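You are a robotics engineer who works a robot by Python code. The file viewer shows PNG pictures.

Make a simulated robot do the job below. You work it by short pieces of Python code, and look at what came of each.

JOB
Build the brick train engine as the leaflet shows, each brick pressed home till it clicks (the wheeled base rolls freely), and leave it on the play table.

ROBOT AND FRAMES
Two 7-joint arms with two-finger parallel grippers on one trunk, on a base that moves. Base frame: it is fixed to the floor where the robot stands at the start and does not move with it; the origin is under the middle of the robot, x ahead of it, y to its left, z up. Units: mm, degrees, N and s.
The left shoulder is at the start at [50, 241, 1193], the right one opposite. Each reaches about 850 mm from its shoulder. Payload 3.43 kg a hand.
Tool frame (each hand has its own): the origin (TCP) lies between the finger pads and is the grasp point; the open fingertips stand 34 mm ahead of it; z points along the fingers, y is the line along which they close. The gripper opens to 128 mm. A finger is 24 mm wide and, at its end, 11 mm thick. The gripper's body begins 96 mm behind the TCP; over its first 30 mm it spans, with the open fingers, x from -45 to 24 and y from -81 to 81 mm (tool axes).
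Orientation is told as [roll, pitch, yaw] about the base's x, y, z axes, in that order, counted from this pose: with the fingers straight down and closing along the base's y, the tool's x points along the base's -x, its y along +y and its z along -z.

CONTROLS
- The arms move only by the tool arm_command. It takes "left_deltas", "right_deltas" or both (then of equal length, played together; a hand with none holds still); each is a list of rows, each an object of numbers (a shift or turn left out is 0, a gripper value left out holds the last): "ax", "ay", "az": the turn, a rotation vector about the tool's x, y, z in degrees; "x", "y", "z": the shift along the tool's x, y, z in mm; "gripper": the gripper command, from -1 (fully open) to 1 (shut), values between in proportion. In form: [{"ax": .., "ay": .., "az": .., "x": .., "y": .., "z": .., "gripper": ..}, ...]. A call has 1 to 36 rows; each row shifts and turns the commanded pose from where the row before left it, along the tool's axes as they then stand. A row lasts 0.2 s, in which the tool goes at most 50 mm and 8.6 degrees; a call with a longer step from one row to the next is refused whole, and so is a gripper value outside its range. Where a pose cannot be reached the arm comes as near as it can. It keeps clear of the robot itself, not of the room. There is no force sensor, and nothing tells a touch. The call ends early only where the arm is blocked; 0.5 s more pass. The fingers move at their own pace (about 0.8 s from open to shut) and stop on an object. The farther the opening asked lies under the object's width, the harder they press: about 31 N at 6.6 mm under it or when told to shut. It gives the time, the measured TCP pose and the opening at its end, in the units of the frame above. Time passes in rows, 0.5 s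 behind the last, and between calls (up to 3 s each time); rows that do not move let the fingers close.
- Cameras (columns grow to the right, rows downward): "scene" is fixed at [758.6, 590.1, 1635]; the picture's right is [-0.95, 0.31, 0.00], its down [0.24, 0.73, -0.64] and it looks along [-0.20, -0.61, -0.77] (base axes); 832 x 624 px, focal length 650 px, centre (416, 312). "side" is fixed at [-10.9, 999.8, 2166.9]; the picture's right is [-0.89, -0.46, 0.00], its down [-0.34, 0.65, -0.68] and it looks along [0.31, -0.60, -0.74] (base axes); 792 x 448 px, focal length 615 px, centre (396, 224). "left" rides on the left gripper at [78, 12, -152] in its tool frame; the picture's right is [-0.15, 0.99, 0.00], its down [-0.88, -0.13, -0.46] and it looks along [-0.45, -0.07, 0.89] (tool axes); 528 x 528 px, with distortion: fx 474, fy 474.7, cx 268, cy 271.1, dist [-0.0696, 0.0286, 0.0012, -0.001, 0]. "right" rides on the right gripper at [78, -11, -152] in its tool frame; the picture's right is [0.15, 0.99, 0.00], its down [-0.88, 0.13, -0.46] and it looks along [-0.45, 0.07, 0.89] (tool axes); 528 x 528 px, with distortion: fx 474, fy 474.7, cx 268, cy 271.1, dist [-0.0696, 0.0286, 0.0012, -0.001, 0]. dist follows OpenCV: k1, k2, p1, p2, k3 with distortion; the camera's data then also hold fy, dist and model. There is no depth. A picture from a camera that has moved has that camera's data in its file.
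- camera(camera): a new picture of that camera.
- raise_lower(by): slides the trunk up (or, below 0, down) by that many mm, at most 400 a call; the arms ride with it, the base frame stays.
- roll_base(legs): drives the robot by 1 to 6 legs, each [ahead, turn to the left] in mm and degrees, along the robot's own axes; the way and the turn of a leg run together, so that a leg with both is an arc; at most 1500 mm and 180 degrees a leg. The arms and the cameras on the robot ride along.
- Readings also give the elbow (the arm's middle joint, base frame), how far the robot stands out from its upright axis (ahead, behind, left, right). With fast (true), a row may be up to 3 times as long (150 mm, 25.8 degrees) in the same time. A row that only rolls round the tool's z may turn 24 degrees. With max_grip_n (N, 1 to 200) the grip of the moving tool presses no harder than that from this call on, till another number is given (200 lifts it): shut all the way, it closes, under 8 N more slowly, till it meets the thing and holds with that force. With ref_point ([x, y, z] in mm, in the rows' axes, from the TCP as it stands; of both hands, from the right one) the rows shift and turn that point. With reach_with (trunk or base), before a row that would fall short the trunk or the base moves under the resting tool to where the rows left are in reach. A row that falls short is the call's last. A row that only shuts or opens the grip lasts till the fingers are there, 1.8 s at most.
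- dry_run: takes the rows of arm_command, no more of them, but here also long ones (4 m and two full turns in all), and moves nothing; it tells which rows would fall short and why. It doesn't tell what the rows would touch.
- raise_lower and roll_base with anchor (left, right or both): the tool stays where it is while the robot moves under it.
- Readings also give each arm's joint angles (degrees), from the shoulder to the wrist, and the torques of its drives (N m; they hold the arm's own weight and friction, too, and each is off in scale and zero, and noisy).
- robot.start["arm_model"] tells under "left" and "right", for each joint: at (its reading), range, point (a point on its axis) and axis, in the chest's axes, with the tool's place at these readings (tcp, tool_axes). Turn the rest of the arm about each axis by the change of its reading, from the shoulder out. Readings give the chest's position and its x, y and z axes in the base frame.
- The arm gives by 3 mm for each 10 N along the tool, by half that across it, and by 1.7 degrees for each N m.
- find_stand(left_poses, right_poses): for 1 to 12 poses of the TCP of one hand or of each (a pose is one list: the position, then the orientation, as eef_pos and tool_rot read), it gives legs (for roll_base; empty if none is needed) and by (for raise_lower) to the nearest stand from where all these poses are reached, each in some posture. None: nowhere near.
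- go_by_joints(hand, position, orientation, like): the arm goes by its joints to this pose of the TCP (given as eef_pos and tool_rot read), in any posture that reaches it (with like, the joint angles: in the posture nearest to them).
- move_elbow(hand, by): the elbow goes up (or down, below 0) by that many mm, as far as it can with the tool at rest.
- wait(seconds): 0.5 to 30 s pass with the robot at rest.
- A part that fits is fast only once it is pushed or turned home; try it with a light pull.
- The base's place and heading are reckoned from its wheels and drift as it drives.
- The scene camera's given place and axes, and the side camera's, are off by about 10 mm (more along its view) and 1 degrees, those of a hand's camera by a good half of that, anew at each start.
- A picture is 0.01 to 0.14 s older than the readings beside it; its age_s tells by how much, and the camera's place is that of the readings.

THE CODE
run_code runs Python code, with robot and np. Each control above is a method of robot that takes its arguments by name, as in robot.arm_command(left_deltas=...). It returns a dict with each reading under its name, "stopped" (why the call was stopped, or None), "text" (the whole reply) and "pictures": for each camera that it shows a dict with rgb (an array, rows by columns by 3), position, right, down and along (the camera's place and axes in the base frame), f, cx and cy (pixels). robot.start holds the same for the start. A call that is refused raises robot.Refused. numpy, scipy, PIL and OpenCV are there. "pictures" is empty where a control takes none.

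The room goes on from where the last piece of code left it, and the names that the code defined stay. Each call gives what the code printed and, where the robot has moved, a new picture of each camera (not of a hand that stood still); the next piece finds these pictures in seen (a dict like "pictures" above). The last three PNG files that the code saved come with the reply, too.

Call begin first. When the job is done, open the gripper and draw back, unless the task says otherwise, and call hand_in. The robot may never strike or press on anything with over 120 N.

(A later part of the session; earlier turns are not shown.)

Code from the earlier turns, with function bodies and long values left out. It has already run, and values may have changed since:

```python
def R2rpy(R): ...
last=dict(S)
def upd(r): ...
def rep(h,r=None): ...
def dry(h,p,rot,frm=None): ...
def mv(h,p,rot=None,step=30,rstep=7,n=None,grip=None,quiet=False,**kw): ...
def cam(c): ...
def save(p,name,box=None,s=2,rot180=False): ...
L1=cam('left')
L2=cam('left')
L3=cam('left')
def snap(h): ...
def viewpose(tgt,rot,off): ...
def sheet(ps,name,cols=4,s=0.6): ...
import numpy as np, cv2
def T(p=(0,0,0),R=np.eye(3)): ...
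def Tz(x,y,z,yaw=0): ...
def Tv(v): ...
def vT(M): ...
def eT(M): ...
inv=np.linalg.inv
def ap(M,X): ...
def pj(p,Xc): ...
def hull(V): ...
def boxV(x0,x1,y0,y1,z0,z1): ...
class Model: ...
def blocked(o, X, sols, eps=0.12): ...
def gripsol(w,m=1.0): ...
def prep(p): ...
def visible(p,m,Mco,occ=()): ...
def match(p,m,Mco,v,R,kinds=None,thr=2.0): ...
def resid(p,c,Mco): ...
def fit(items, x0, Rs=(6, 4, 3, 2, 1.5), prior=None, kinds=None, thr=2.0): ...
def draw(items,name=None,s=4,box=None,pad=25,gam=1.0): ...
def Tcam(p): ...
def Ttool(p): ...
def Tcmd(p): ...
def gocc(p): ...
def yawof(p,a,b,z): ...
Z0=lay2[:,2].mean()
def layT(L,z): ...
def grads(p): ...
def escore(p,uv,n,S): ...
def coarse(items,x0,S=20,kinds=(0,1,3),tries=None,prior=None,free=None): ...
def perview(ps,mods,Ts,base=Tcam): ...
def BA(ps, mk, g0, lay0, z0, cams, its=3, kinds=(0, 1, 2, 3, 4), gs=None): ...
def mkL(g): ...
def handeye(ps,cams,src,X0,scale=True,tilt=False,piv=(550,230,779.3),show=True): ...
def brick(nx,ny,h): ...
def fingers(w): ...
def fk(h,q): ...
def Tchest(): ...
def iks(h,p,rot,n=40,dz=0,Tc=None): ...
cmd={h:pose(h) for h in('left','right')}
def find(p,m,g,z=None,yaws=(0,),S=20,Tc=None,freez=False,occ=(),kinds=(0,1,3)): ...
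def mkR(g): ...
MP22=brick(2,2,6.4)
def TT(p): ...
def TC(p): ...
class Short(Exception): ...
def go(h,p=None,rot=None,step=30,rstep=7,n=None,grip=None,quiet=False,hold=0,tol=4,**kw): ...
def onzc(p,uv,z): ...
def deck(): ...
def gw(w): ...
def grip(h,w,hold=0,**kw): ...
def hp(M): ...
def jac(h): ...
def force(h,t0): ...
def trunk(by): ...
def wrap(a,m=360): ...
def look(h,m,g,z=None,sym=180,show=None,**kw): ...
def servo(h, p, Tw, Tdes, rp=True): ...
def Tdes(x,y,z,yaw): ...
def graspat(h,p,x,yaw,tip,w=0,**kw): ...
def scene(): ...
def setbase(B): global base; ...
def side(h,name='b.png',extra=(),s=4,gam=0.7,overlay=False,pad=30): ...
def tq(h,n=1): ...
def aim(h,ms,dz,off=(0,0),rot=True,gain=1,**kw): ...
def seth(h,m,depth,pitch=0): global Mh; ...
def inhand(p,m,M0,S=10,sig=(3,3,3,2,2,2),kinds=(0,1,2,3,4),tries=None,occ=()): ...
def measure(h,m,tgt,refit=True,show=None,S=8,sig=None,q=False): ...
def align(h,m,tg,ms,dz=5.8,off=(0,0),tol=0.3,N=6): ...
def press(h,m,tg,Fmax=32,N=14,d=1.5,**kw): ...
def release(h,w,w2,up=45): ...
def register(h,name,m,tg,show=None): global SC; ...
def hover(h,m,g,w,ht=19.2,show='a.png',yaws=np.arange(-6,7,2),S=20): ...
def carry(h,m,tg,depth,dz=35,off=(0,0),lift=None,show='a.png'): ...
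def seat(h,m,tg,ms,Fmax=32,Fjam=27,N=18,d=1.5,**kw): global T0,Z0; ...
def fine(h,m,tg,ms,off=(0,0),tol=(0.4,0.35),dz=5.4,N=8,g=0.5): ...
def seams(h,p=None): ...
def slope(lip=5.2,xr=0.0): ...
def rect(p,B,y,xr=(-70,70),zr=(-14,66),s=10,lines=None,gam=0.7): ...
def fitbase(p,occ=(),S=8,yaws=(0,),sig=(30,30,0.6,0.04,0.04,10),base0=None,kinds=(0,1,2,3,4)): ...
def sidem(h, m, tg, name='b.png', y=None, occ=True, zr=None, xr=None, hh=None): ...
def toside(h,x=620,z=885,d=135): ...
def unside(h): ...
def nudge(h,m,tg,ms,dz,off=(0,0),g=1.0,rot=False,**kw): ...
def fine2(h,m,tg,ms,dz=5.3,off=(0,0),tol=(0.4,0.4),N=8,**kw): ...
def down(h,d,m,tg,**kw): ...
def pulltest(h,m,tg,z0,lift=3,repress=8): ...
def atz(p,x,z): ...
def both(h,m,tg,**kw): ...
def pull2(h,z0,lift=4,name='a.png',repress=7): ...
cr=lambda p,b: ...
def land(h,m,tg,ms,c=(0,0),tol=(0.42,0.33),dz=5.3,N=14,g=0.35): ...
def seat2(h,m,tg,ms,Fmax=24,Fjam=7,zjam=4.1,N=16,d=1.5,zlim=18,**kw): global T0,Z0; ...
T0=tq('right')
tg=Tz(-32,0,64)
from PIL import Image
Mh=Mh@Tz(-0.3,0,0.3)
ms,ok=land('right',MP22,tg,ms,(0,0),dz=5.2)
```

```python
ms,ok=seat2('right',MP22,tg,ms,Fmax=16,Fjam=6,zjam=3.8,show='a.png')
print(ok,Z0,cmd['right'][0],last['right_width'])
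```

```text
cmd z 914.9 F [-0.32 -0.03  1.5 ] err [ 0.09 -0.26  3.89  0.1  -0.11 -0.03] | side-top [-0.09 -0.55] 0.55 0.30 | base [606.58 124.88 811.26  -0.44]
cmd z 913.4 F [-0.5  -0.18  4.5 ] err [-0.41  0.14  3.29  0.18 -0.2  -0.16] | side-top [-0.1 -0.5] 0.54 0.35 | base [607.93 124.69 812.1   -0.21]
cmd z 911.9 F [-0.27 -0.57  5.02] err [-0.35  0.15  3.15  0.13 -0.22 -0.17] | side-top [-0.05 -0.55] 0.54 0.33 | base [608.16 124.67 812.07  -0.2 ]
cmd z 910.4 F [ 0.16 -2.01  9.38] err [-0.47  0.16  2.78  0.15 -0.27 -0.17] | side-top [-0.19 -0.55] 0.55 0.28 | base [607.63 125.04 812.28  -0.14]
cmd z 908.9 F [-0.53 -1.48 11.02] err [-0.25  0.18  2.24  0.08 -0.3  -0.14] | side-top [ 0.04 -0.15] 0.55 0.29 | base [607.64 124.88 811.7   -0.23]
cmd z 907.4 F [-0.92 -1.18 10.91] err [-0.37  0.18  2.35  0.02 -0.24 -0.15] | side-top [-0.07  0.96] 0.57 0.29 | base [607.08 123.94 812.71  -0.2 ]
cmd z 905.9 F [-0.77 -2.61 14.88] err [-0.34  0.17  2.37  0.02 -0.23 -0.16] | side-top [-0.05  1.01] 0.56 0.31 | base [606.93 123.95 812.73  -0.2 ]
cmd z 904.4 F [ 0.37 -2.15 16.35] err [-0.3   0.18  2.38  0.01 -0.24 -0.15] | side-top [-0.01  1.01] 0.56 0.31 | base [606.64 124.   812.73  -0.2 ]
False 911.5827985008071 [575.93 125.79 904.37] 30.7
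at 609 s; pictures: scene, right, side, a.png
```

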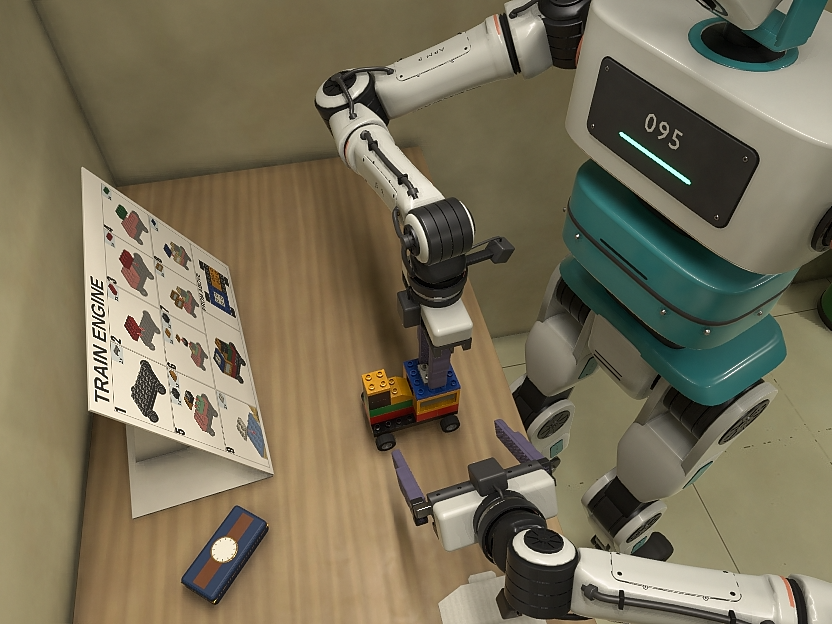

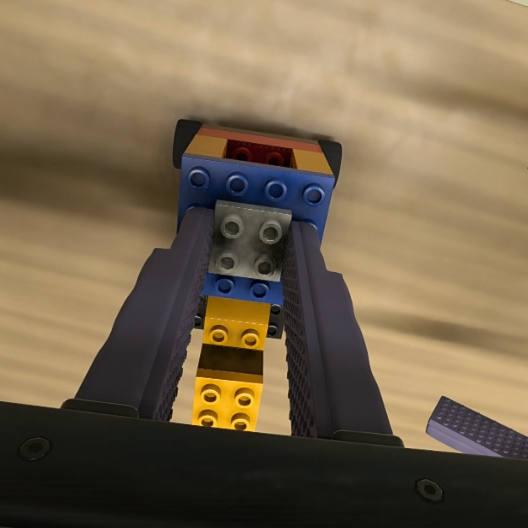

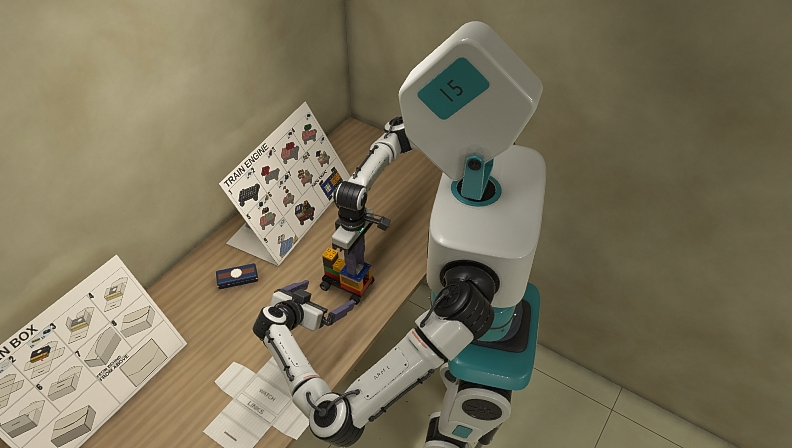

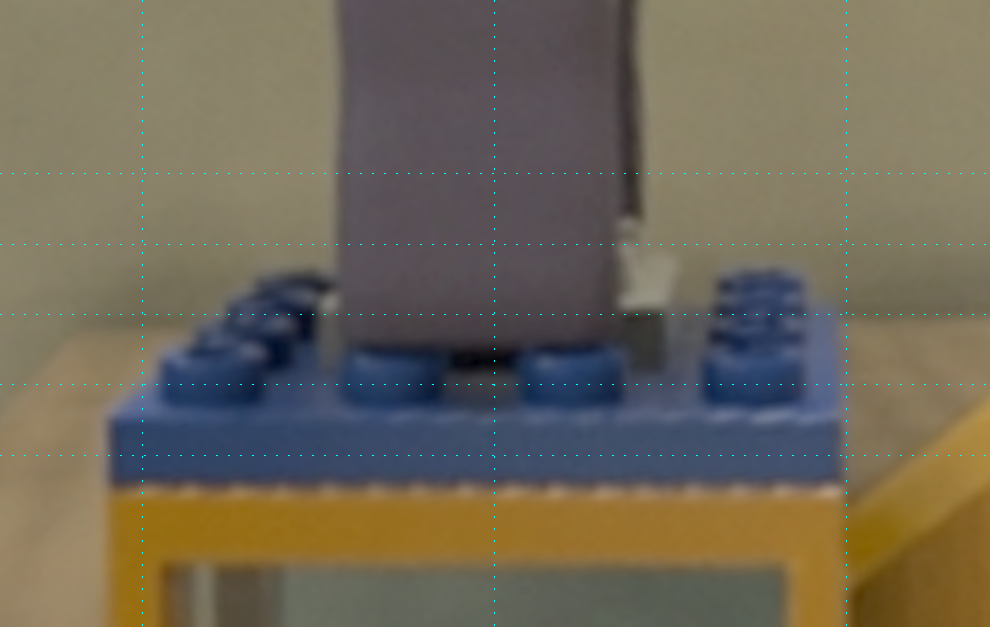

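```python
go('right',[cmd['right'][0][0],cmd['right'][0][1],Z0+1.3],step=2,hold=1,quiet=True,tol=9)
print(force('right',T0))
release('right',32,46,up=28)
pl=snap('left');B,i=fitbase(pl,sig=(5,5,3,.4,.4,1),kinds=(0,1,2));print(eT(B))
pr=snap('right');Bq,i=fitbase(pr);print(eT(Bq))
Ci=inv(TC(pr));oc=[gocc(pr)]
xx,j=fit([(pr,MP22,lambda x:Ci@Bq@tg@Tv(x),oc)],np.zeros(6),Rs=(3,2,1.5),prior=lambda x:x/np.array([2,2,2,1,1,1.])*0.5);print(xx)
W0=rect(pl,B,16,(-70,10),(52,84),12)
Image.fromarray(W0).save('a.png')
```

```text
[-0.82  0.55 -1.2 ]
36.7 45.7
right cmd [575.93 125.79 924.88] [ 0.   -0.3  -0.87] -> meas [573.5 125.3 928.2] [0.1, -0.1, -0.6] w 45.7 elb [595.0, -171.2, 1119.1] 
[607.7  124.61 810.92  -0.17   0.15  -1.53]
(p, B, y, xr=(-70, 70), zr=(-14, 66), s=10, lines=None, gam=0.7)
[608.32 123.67 812.23  -0.02  -0.05  -0.47]
[-1.09 -0.04  3.8  -0.5  -0.15 -0.2 ]
at 613 s; pictures: scene, right, side, a.png
```

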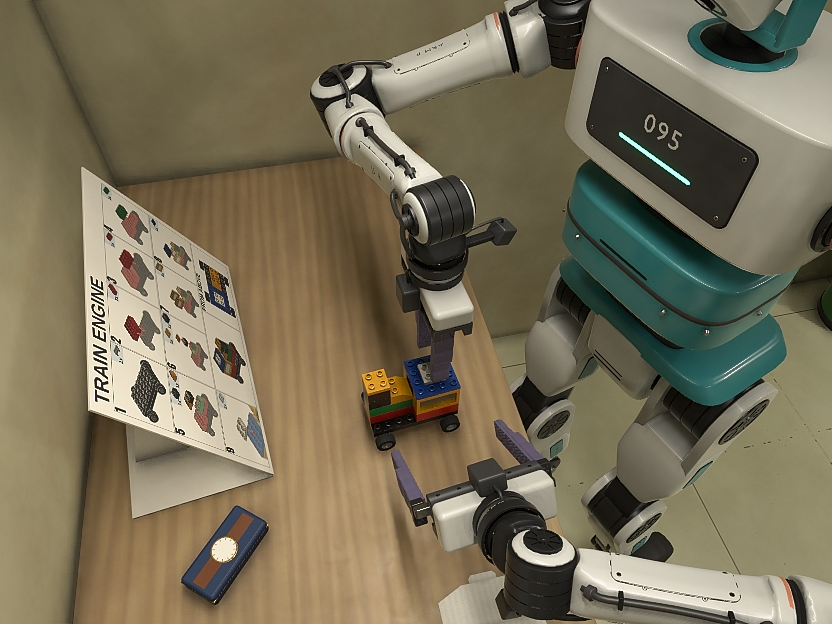

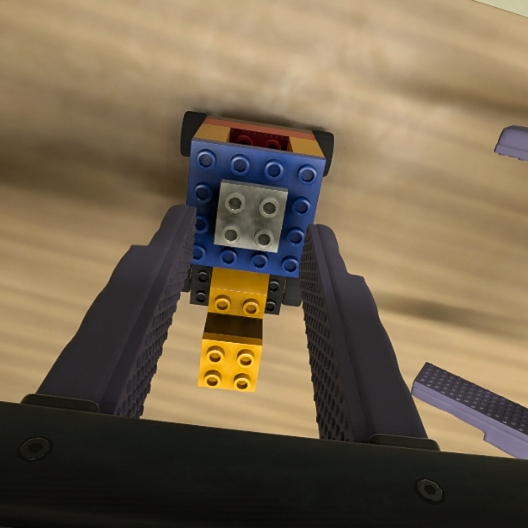

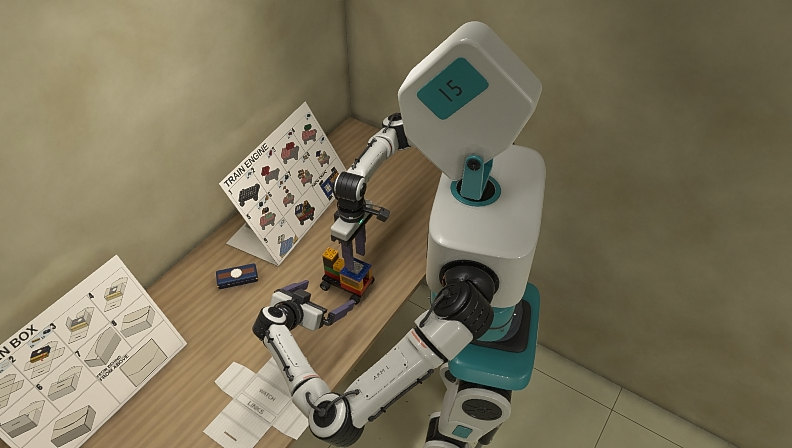

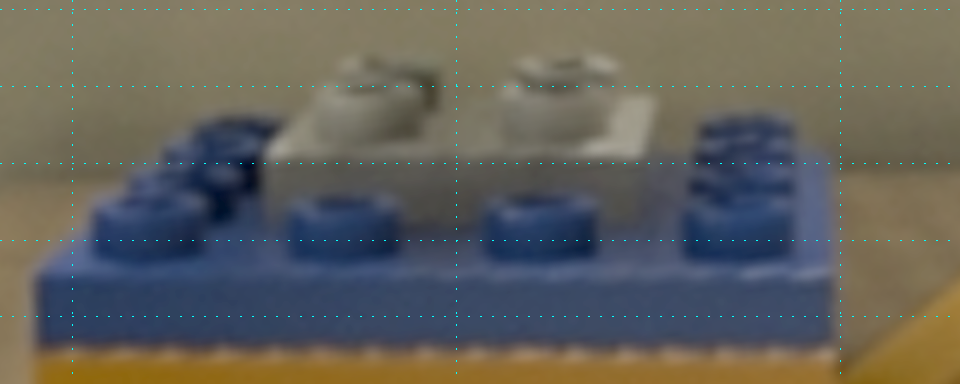

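```python
print(cmd['right'][0],grip('right',0,hold=1))
def relpos():
    pr=snap('right');Bq,i=fitbase(pr);return pr,Bq,eT(inv(Bq@tg)@TT(pr))[:3]
pr,Bq,e=relpos();print('tool rel',e)
c=eT(Bq@tg)
go('right',*servo('right',pr,None,Tdes(c[0],c[1],c[2]+34+11.7+4,c[5])),step=5,hold=1,quiet=True)
pr,Bq,e=relpos();print('tool rel',e)
if max(abs(e[:2]))>1.0:
    go('right',cmd['right'][0]-[e[0]*0.8,e[1]*0.8,0],step=5,hold=1,quiet=True)
    pr,Bq,e=relpos();print('tool rel',e)
T0=tq('right');zc=cmd['right'][0][2]
for k in range(12):
    go('right',cmd['right'][0]+[0,0,-1.7],step=2,hold=1,quiet=True,tol=19)
    F=force('right',T0);pr,Bq,e=relpos();print(round(cmd['right'][0][2],1),'F',F,'tool rel',e)
    if F[2]>24 or max(abs(e[:2]))>3.5: break
pl=snap('left');B,i=fitbase(pl,sig=(5,5,3,.4,.4,1),kinds=(0,1,2))
W1_=rect(pl,B,16,(-70,10),(52,84),12)
Image.fromarray(np.vstack([W0,W1_])).save('a.png')
```

```text
[575.93 125.79 940.88] 0.0
tool rel [-0.11  0.83 66.72]
tool rel [ 0.18 -0.72 49.91]
922.2 F [-0.77 -1.66  2.14] tool rel [ 0.27 -0.67 48.27]
920.5 F [-0.59 -0.2   1.09] tool rel [ 0.21 -0.68 46.13]
918.8 F [-0.41  0.03  0.88] tool rel [ 0.09 -0.67 45.54]
917.1 F [-0.05 -1.92  5.34] tool rel [ 0.03 -0.67 45.53]
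915.4 F [-0.02 -1.54  7.24] tool rel [ 0.04 -0.74 45.29]
913.7 F [-0.13 -1.29  9.58] tool rel [ 0.07 -0.81 45.15]
912.0 F [-0.2  -3.86 15.64] tool rel [ 0.03 -0.76 44.32]
910.3 F [ 0.18 -4.32 19.45] tool rel [ 0.03 -0.76 44.28]
908.6 F [-0.15 -5.97 26.34] tool rel [ 0.01 -0.72 44.29]
at 620 s; pictures: scene, right, side, a.png
```

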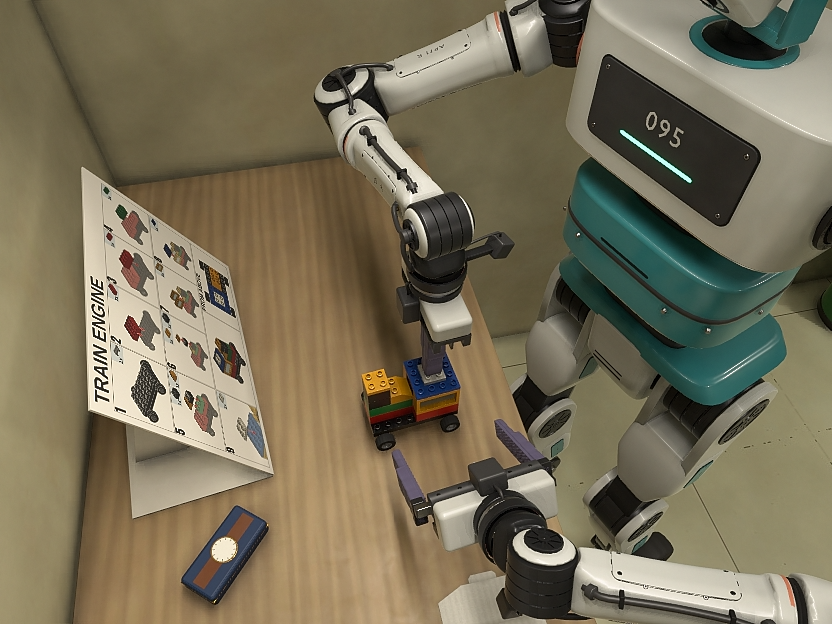

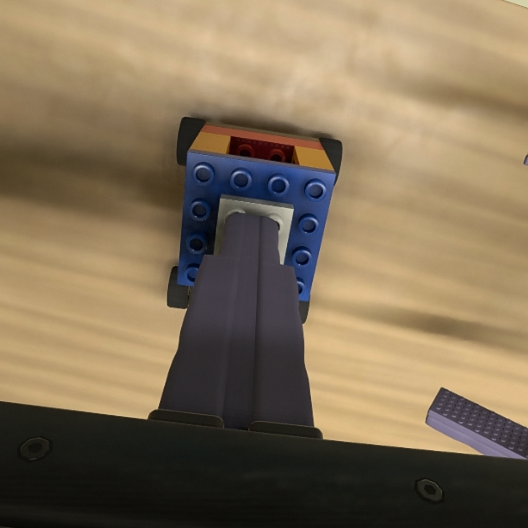

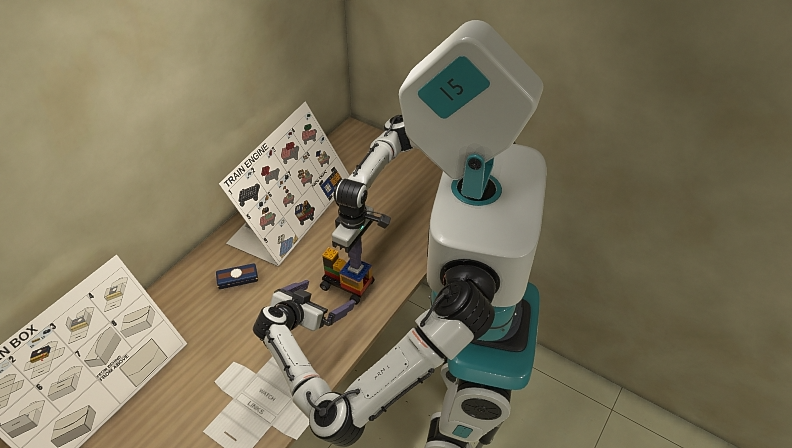

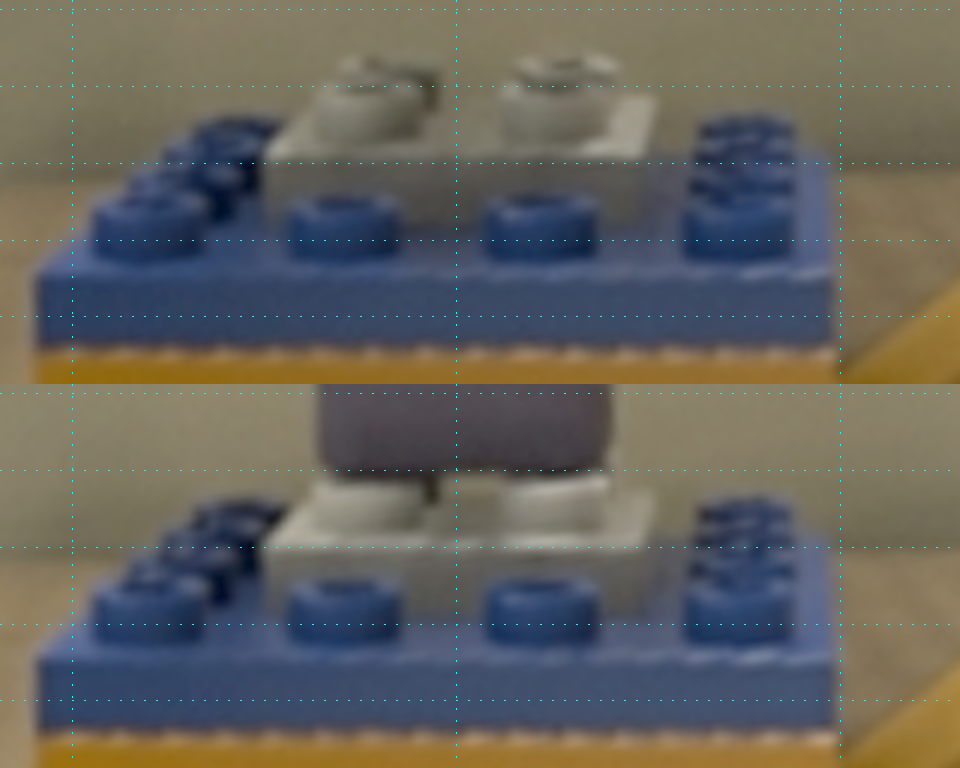

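```python
go('right',cmd['right'][0]+[0,0,11],step=2.5,hold=1,quiet=True,tol=9)
go('right',cmd['right'][0]+[0,0,8],step=4,hold=1,quiet=True,tol=9)
print(grip('right',40,hold=1))
for k in range(4):
    pr,Bq,e=relpos();print('tool rel',e)
    zt=41.3 if k>0 else 43
    if k>1 and abs(e[2]-41.3)<0.55 and abs(e[1]-0.4)<0.7 and abs(e[0])<1.5: break
    go('right',cmd['right'][0]+[-e[0]*0.6,(0.4-e[1])*0.6,(zt-e[2])*0.9],step=3,hold=1,quiet=True)
pr,Bq,e=relpos();print('tool rel',e)
pl=snap('left');B,i=fitbase(pl,sig=(5,5,3,.4,.4,1),kinds=(0,1,2))
Image.fromarray(rect(pl,B,16,(-70,10),(52,84),12)).save('a.png')
```

```text
40.1
tool rel [-0.34  0.25 54.07]
tool rel [ 0.41 -0.75 43.68]
tool rel [ 0.18  0.03 41.69]
tool rel [ 0.18  0.03 41.7 ]
at 625 s; pictures: scene, right, side, a.png
```

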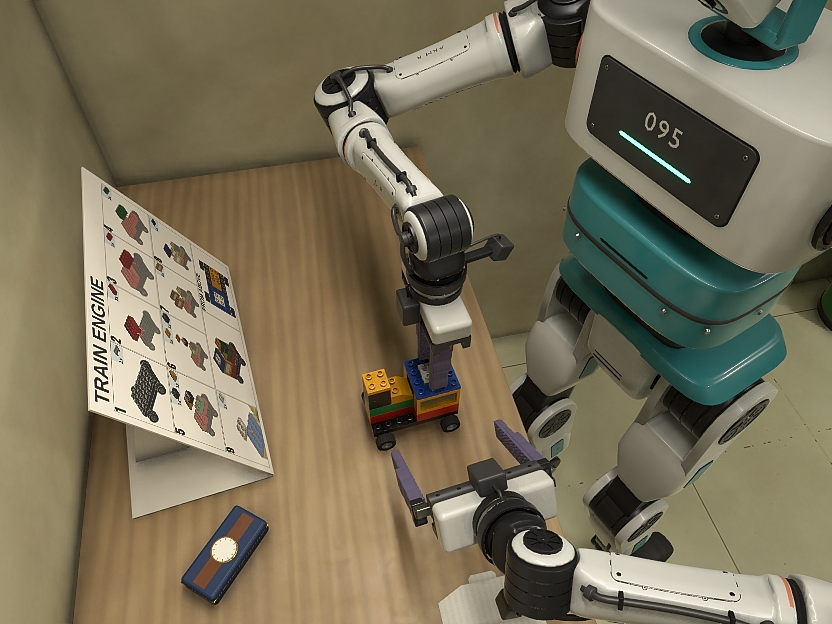

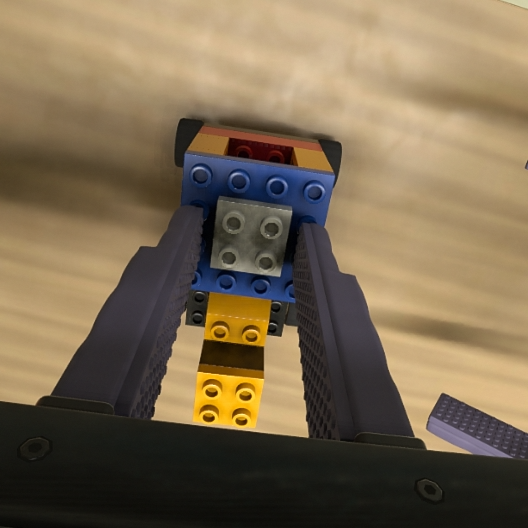

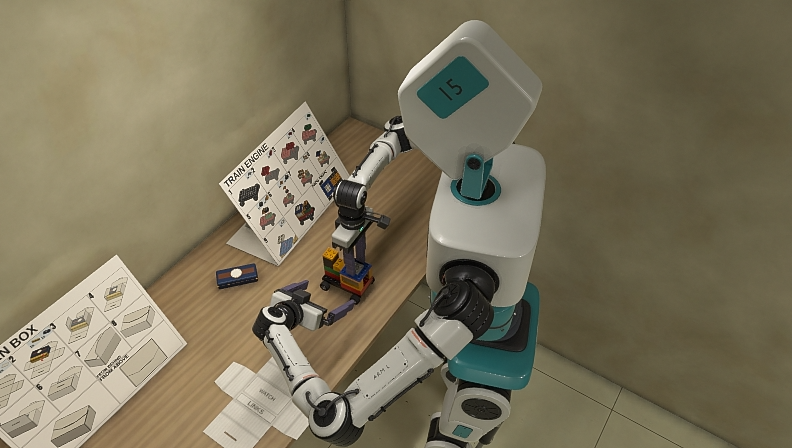

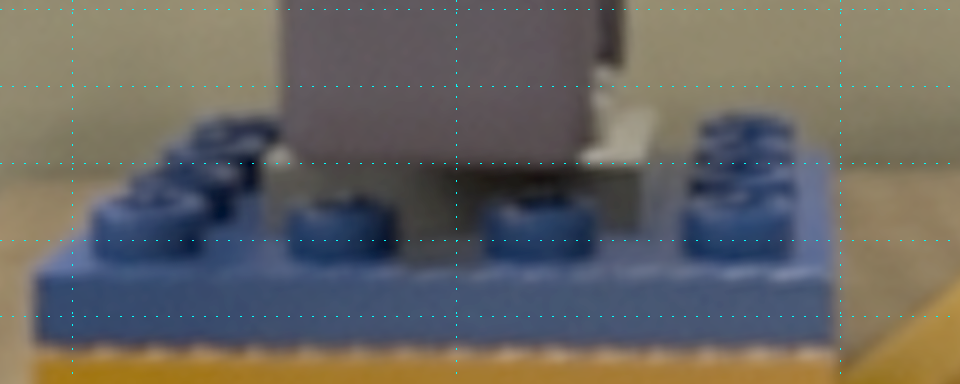

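```python
go('right',cmd['right'][0]+[0,0,-0.7],step=3,hold=1,quiet=True)
pr,Bq,e=relpos();print('tool rel',e)
print(grip('right',0,hold=1))
T0=tq('right')
a1,b1=pull2('right',cmd['right'][0][2],lift=3.5,repress=4)
for q in (a1,b1):
    Bq,i=fitbase(q);print(eT(Bq),eT(inv(Bq@tg)@TT(q))[:3])
print(last['right_width'])
```

```text
tool rel [ 0.2   0.15 40.94]
24.4
F [ 0.12  0.4  -0.19] [ 0.13 -0.83 -2.65]
again [-0.39 -2.41  7.46]
[607.79 124.74 812.7   -0.02  -0.08  -0.49] [-0.36  0.35 40.85]
[606.81 124.36 814.86  -0.02  -0.    -0.49] [-0.27  0.38 40.96]
24.4
at 631 s; pictures: scene, right, side, a.png
```

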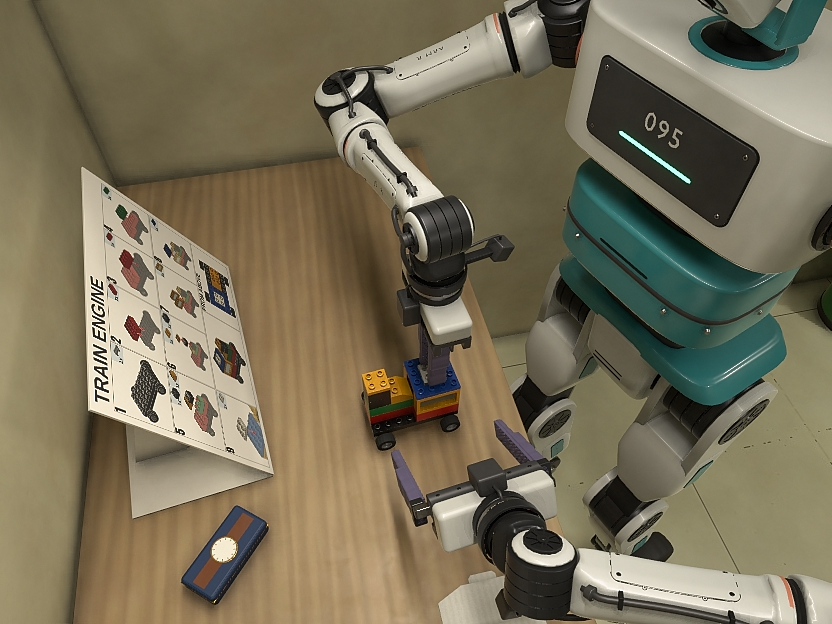

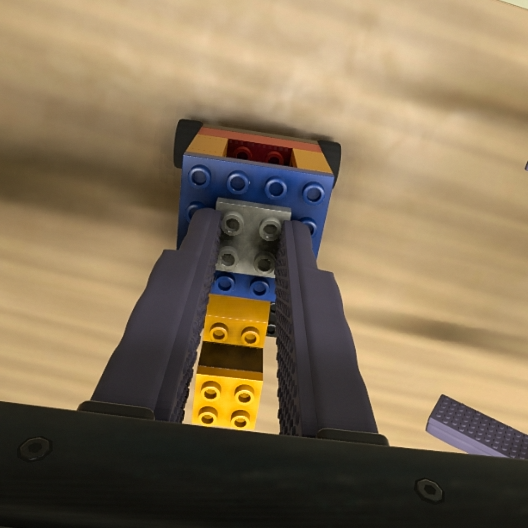

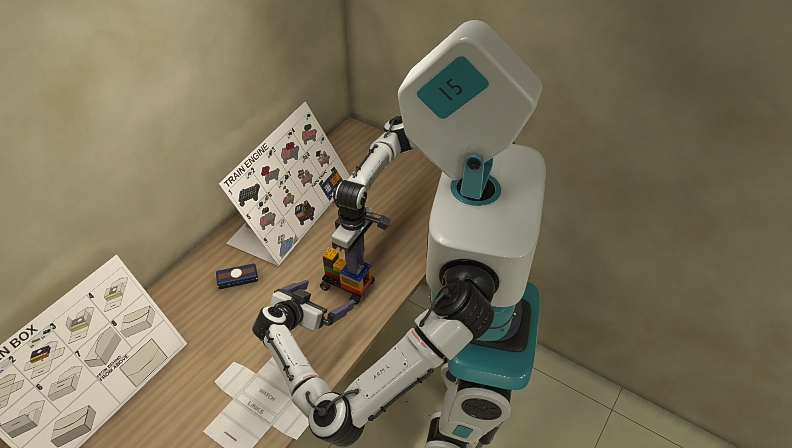

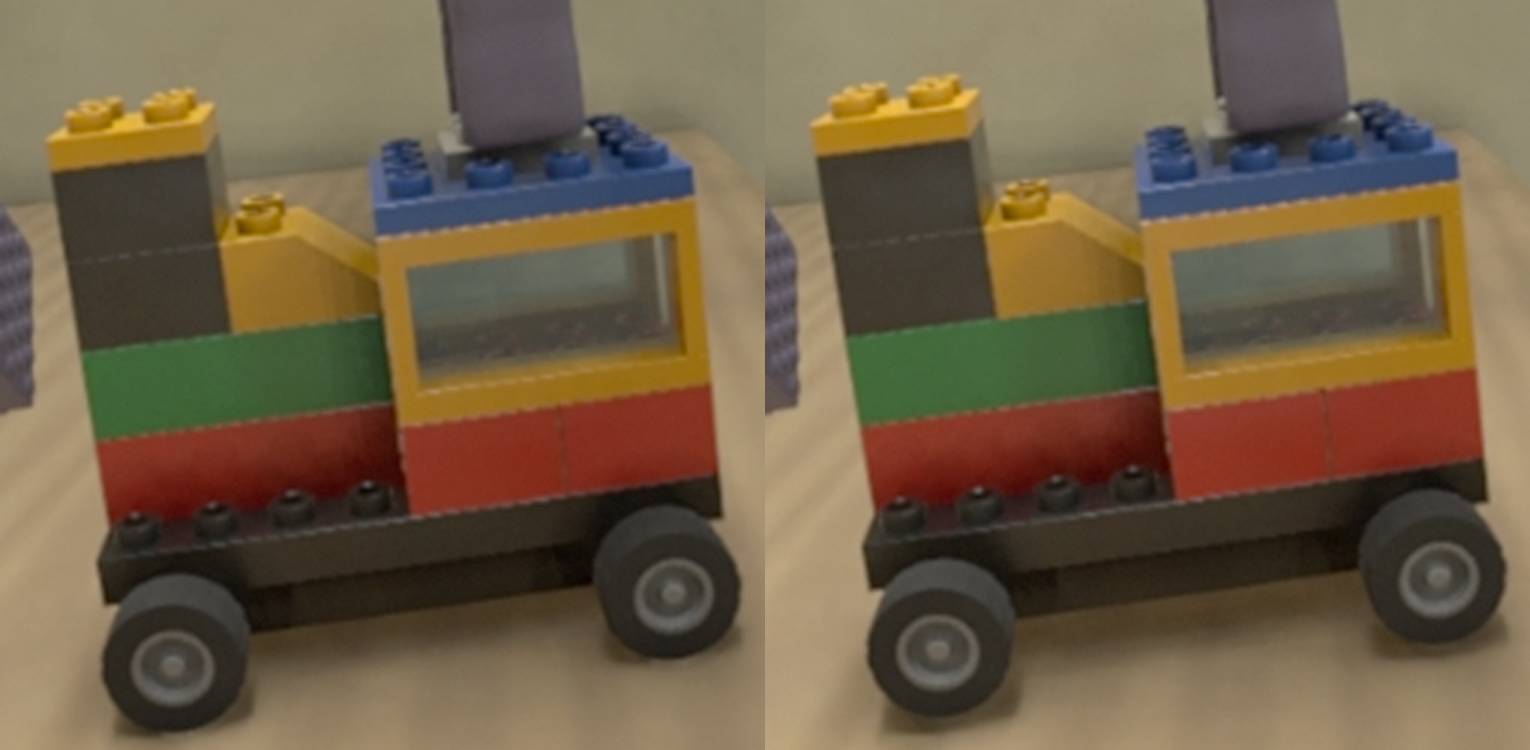

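```python
release('right',26,50,up=50)
register('right','white',MP22,tg,show='a.png')
print(cmd['left'][0],R2rpy(cmd['left'][1]),last['left_elbow'])
```

```text
30.7 49.4
right cmd [576.07 125.72 964.46] [-0.13 -0.2  -0.68] -> meas [573.5 124.7 968.7] [0.1, -0.2, -0.7] w 49.4 elb [604.0, -170.4, 1158.3] 
base [607.71 124.25 812.15  -0.03  -0.05  -0.5 ] 0.71 0.80 | last part off by [-0.94 -0.07  2.82 -0.08 -0.11 -0.12] 0.95
[590. 261. 900.] [  0. -55. -90.] [327.1, 593.1, 1080.7]
at 634 s; pictures: scene, right, side, a.png
```

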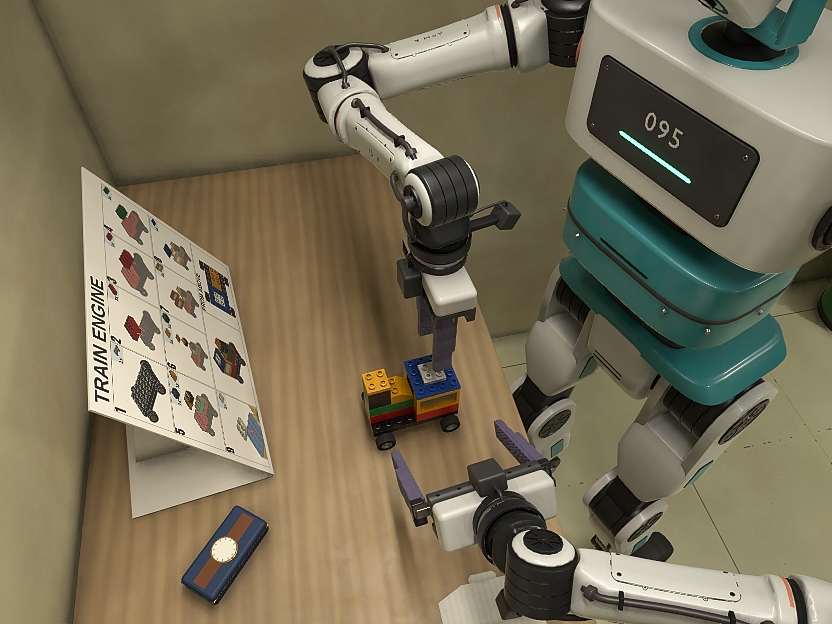

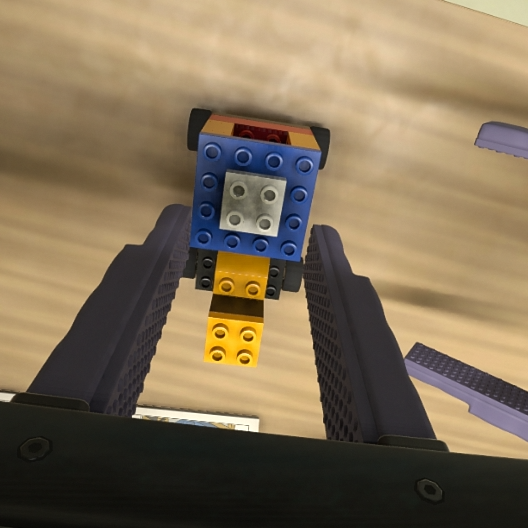

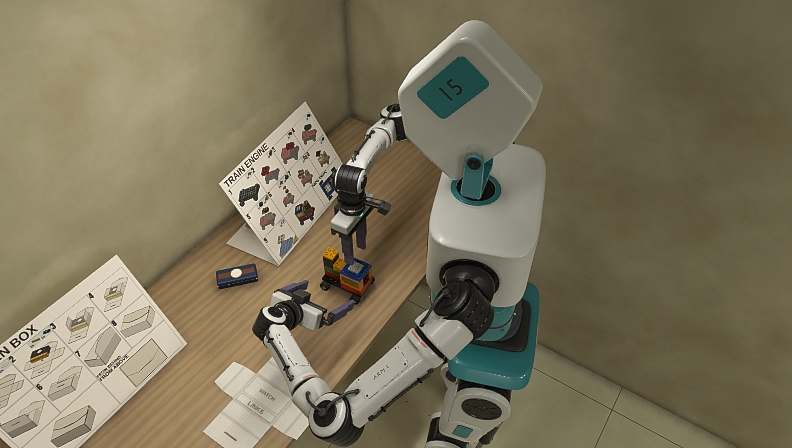

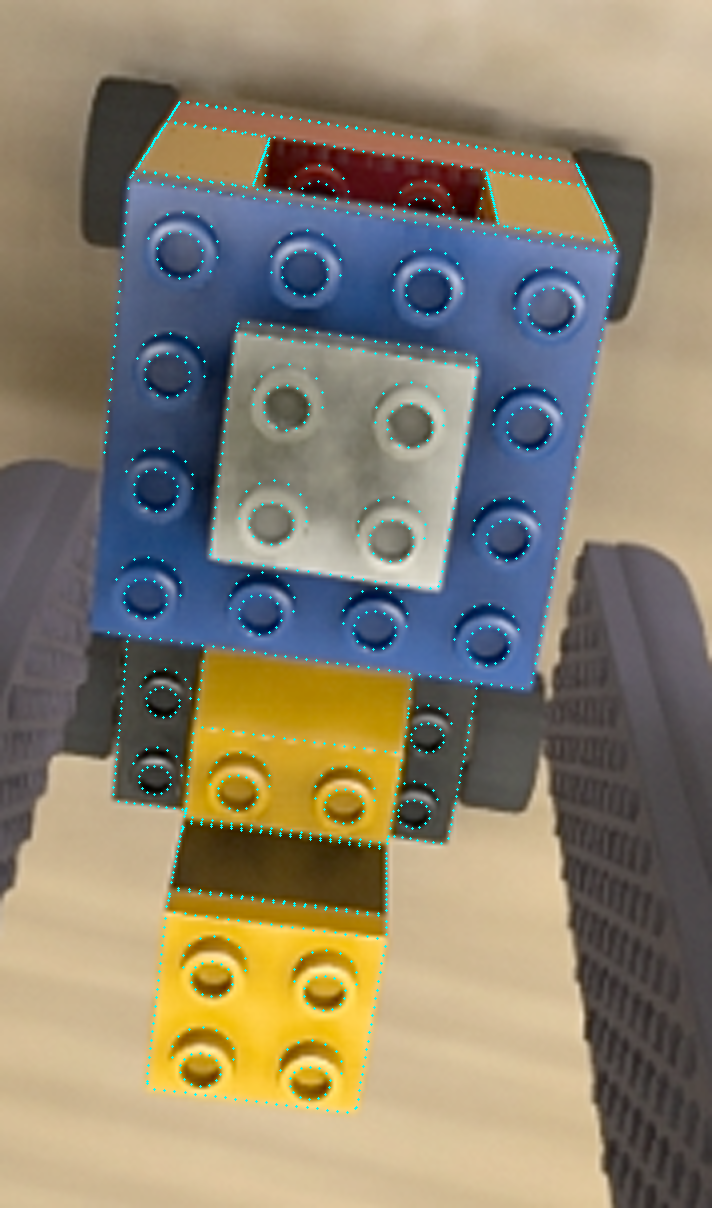

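```python
go('right',[590,20,965],[0,0,0],step=20,quiet=True)
toside('right',x=605,z=895)
outs=[]
for h,s in (('left',1),('right',-1)):
    q=snap(h);B,i=fitbase(q,sig=(5,5,3,.4,.4,1),kinds=(0,1,2));print(h,eT(B),i['s'])
    outs.append((rect(q,B,32*s,(-70,70),(-14,92),7),rect(q,B,16*s,(-70,70),(-14,92),7)))
Image.fromarray(np.hstack(outs[0])).save('a.png');Image.fromarray(np.hstack(outs[1])).save('b.png')
```

```text
left [606.92 122.47 812.53  -0.33   0.17  -1.58] 0.5732016245284091
right [607.57 123.01 811.74  -0.02  -0.03   0.04] 0.579900225065909
at 640 s; pictures: scene, right, side, a.png, b.png
```

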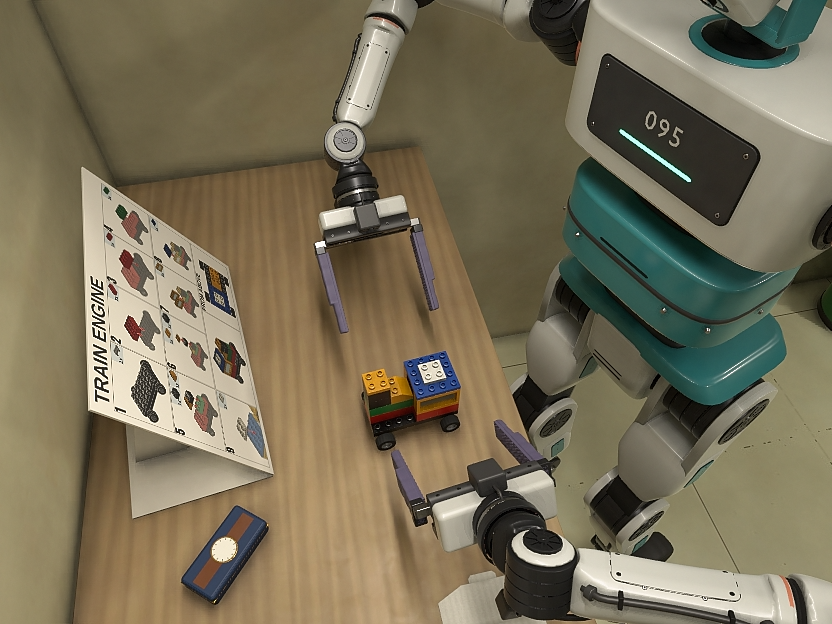

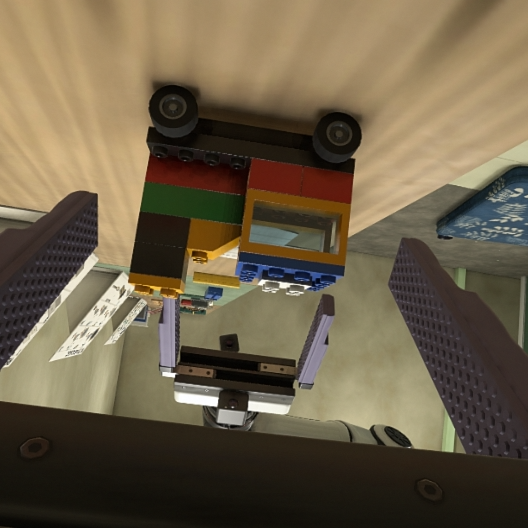

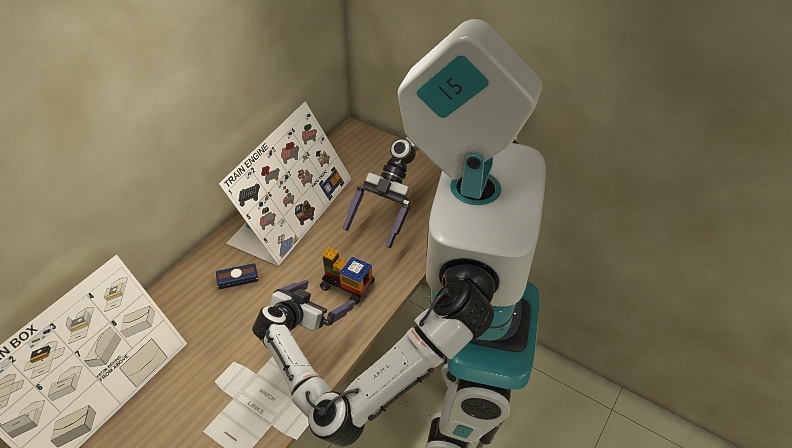

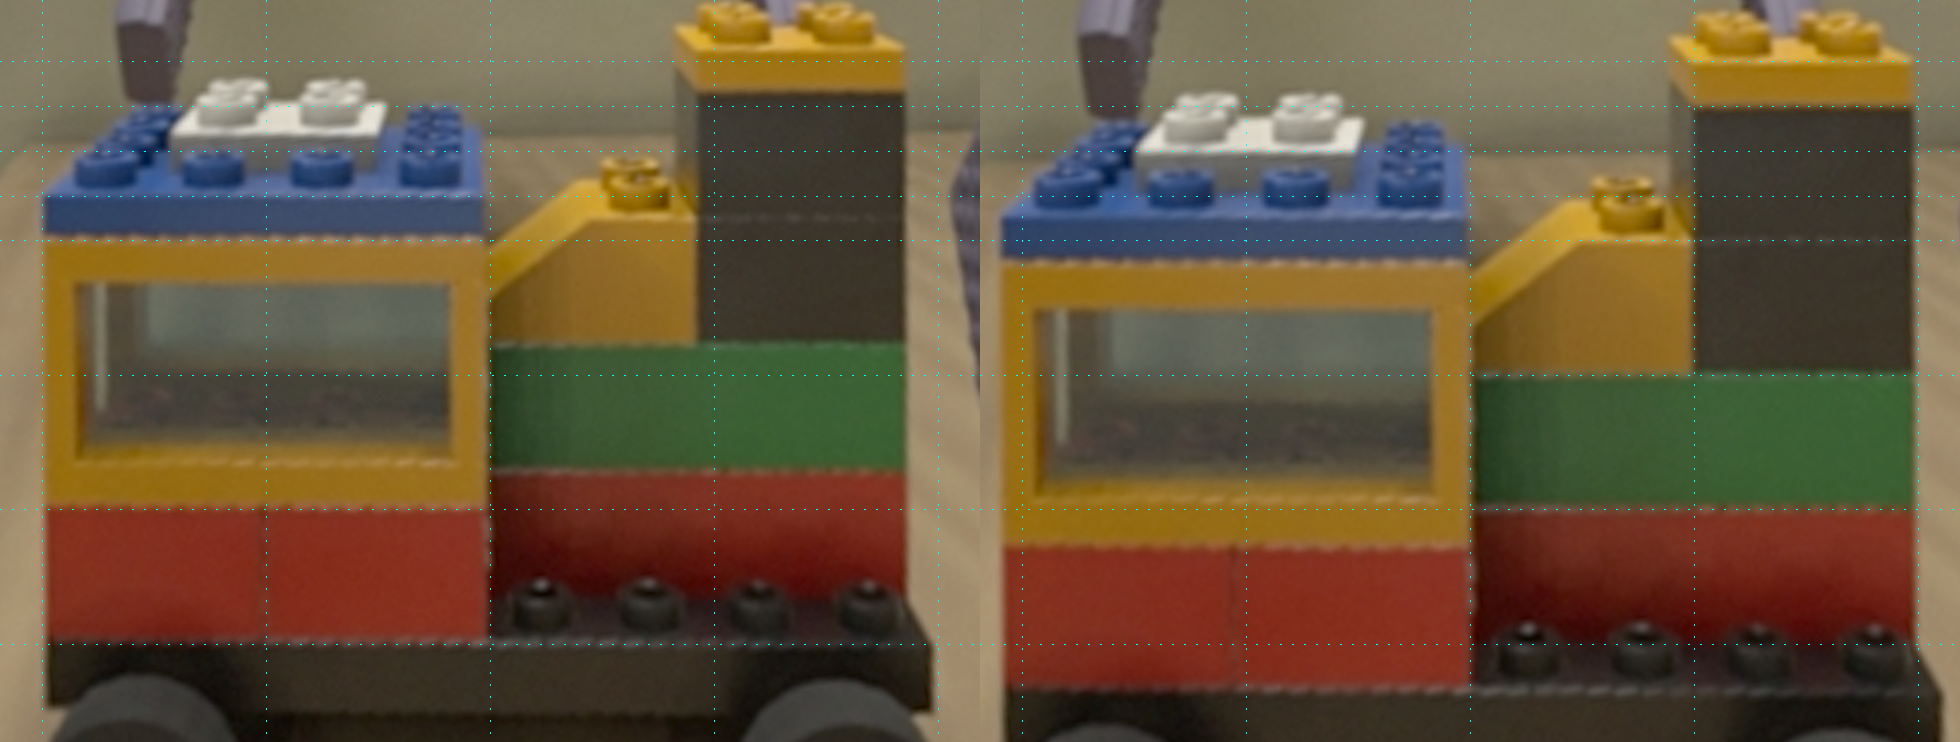

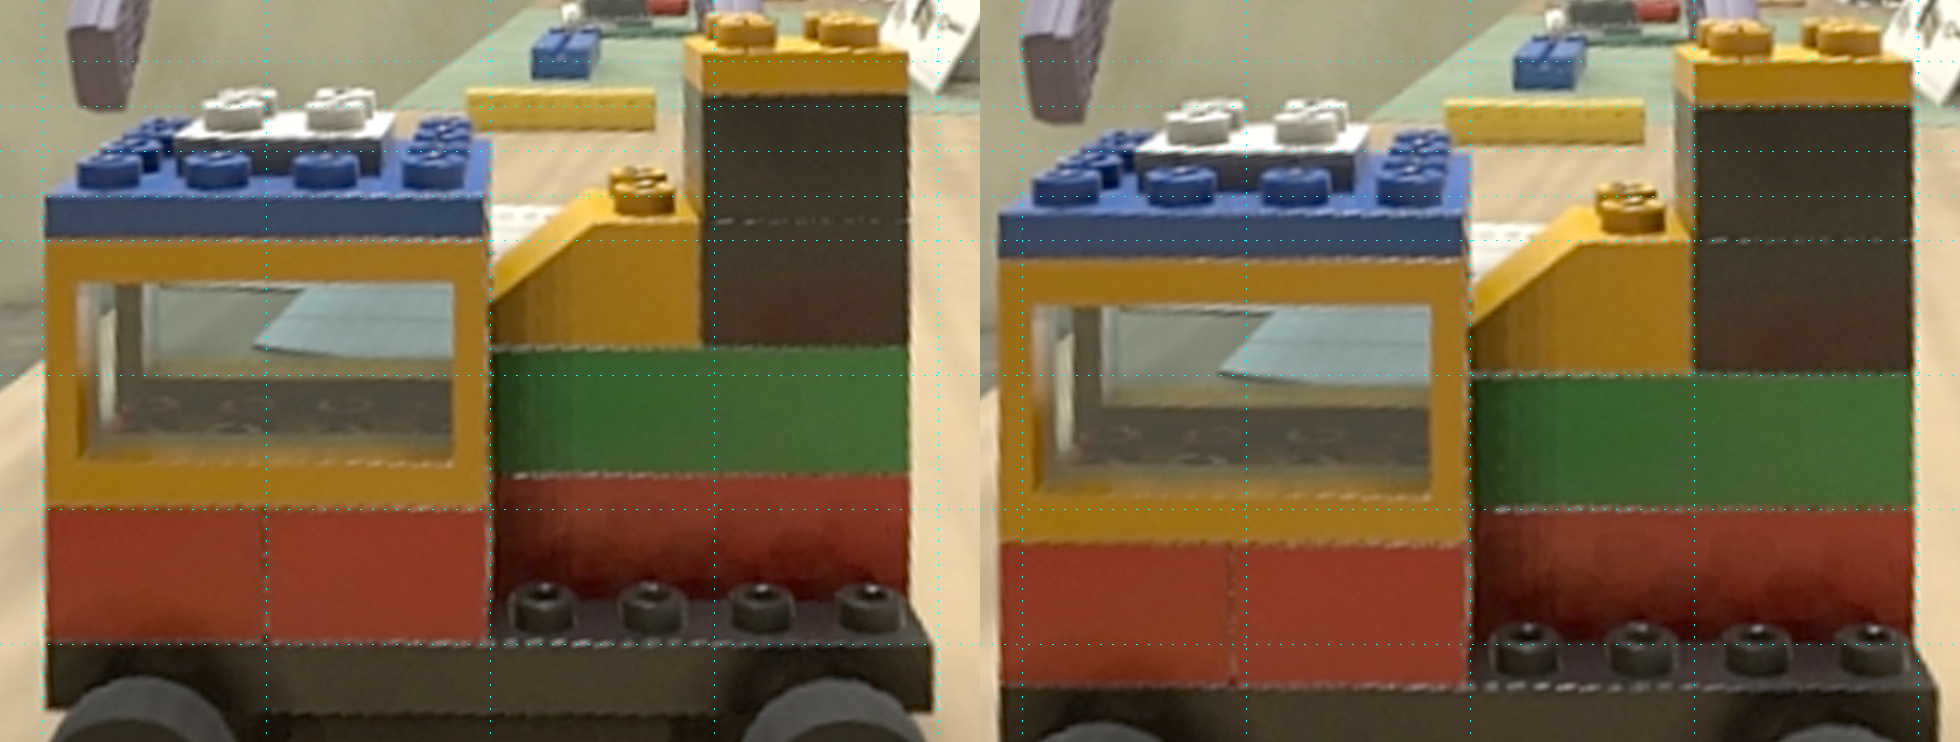

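```python
unside('right')
go('right',[560,-110,1020],[0,0,0],step=25,hold=1,grip=-1)
unside('left')
go('left',[540,360,1020],[0,0,0],step=25,hold=1,grip=-1)
upd(robot.wait(seconds=3))
s0=robot.start['pictures'];
n1=robot.camera(camera='scene')['pictures']['scene'];n2=robot.camera(camera='side')['pictures']['side']
Image.fromarray(np.hstack([s0['scene']['rgb'],n1['rgb']])).save('a.png')
Image.fromarray(np.hstack([s0['side']['rgb'],n2['rgb']])).save('b.png')
print(last['left_width'],last['right_width'])
```

```text
right cmd [ 560. -110. 1020.] [0. 0. 0.] -> meas [ 558.4 -111.6 1023.1] [0.0, -0.1, -0.3] w 127.7 elb [448.6, -386.4, 1216.9] 
left cmd [ 540.  360. 1020.] [0. 0. 0.] -> meas [ 542.1  362.4 1019.5] [0.2, 0.1, 0.0] w 127.9 elb [373.8, 605.5, 1201.1] 
127.9 127.7
at 651 s; pictures: scene, right, left, side, a.png, b.png
```

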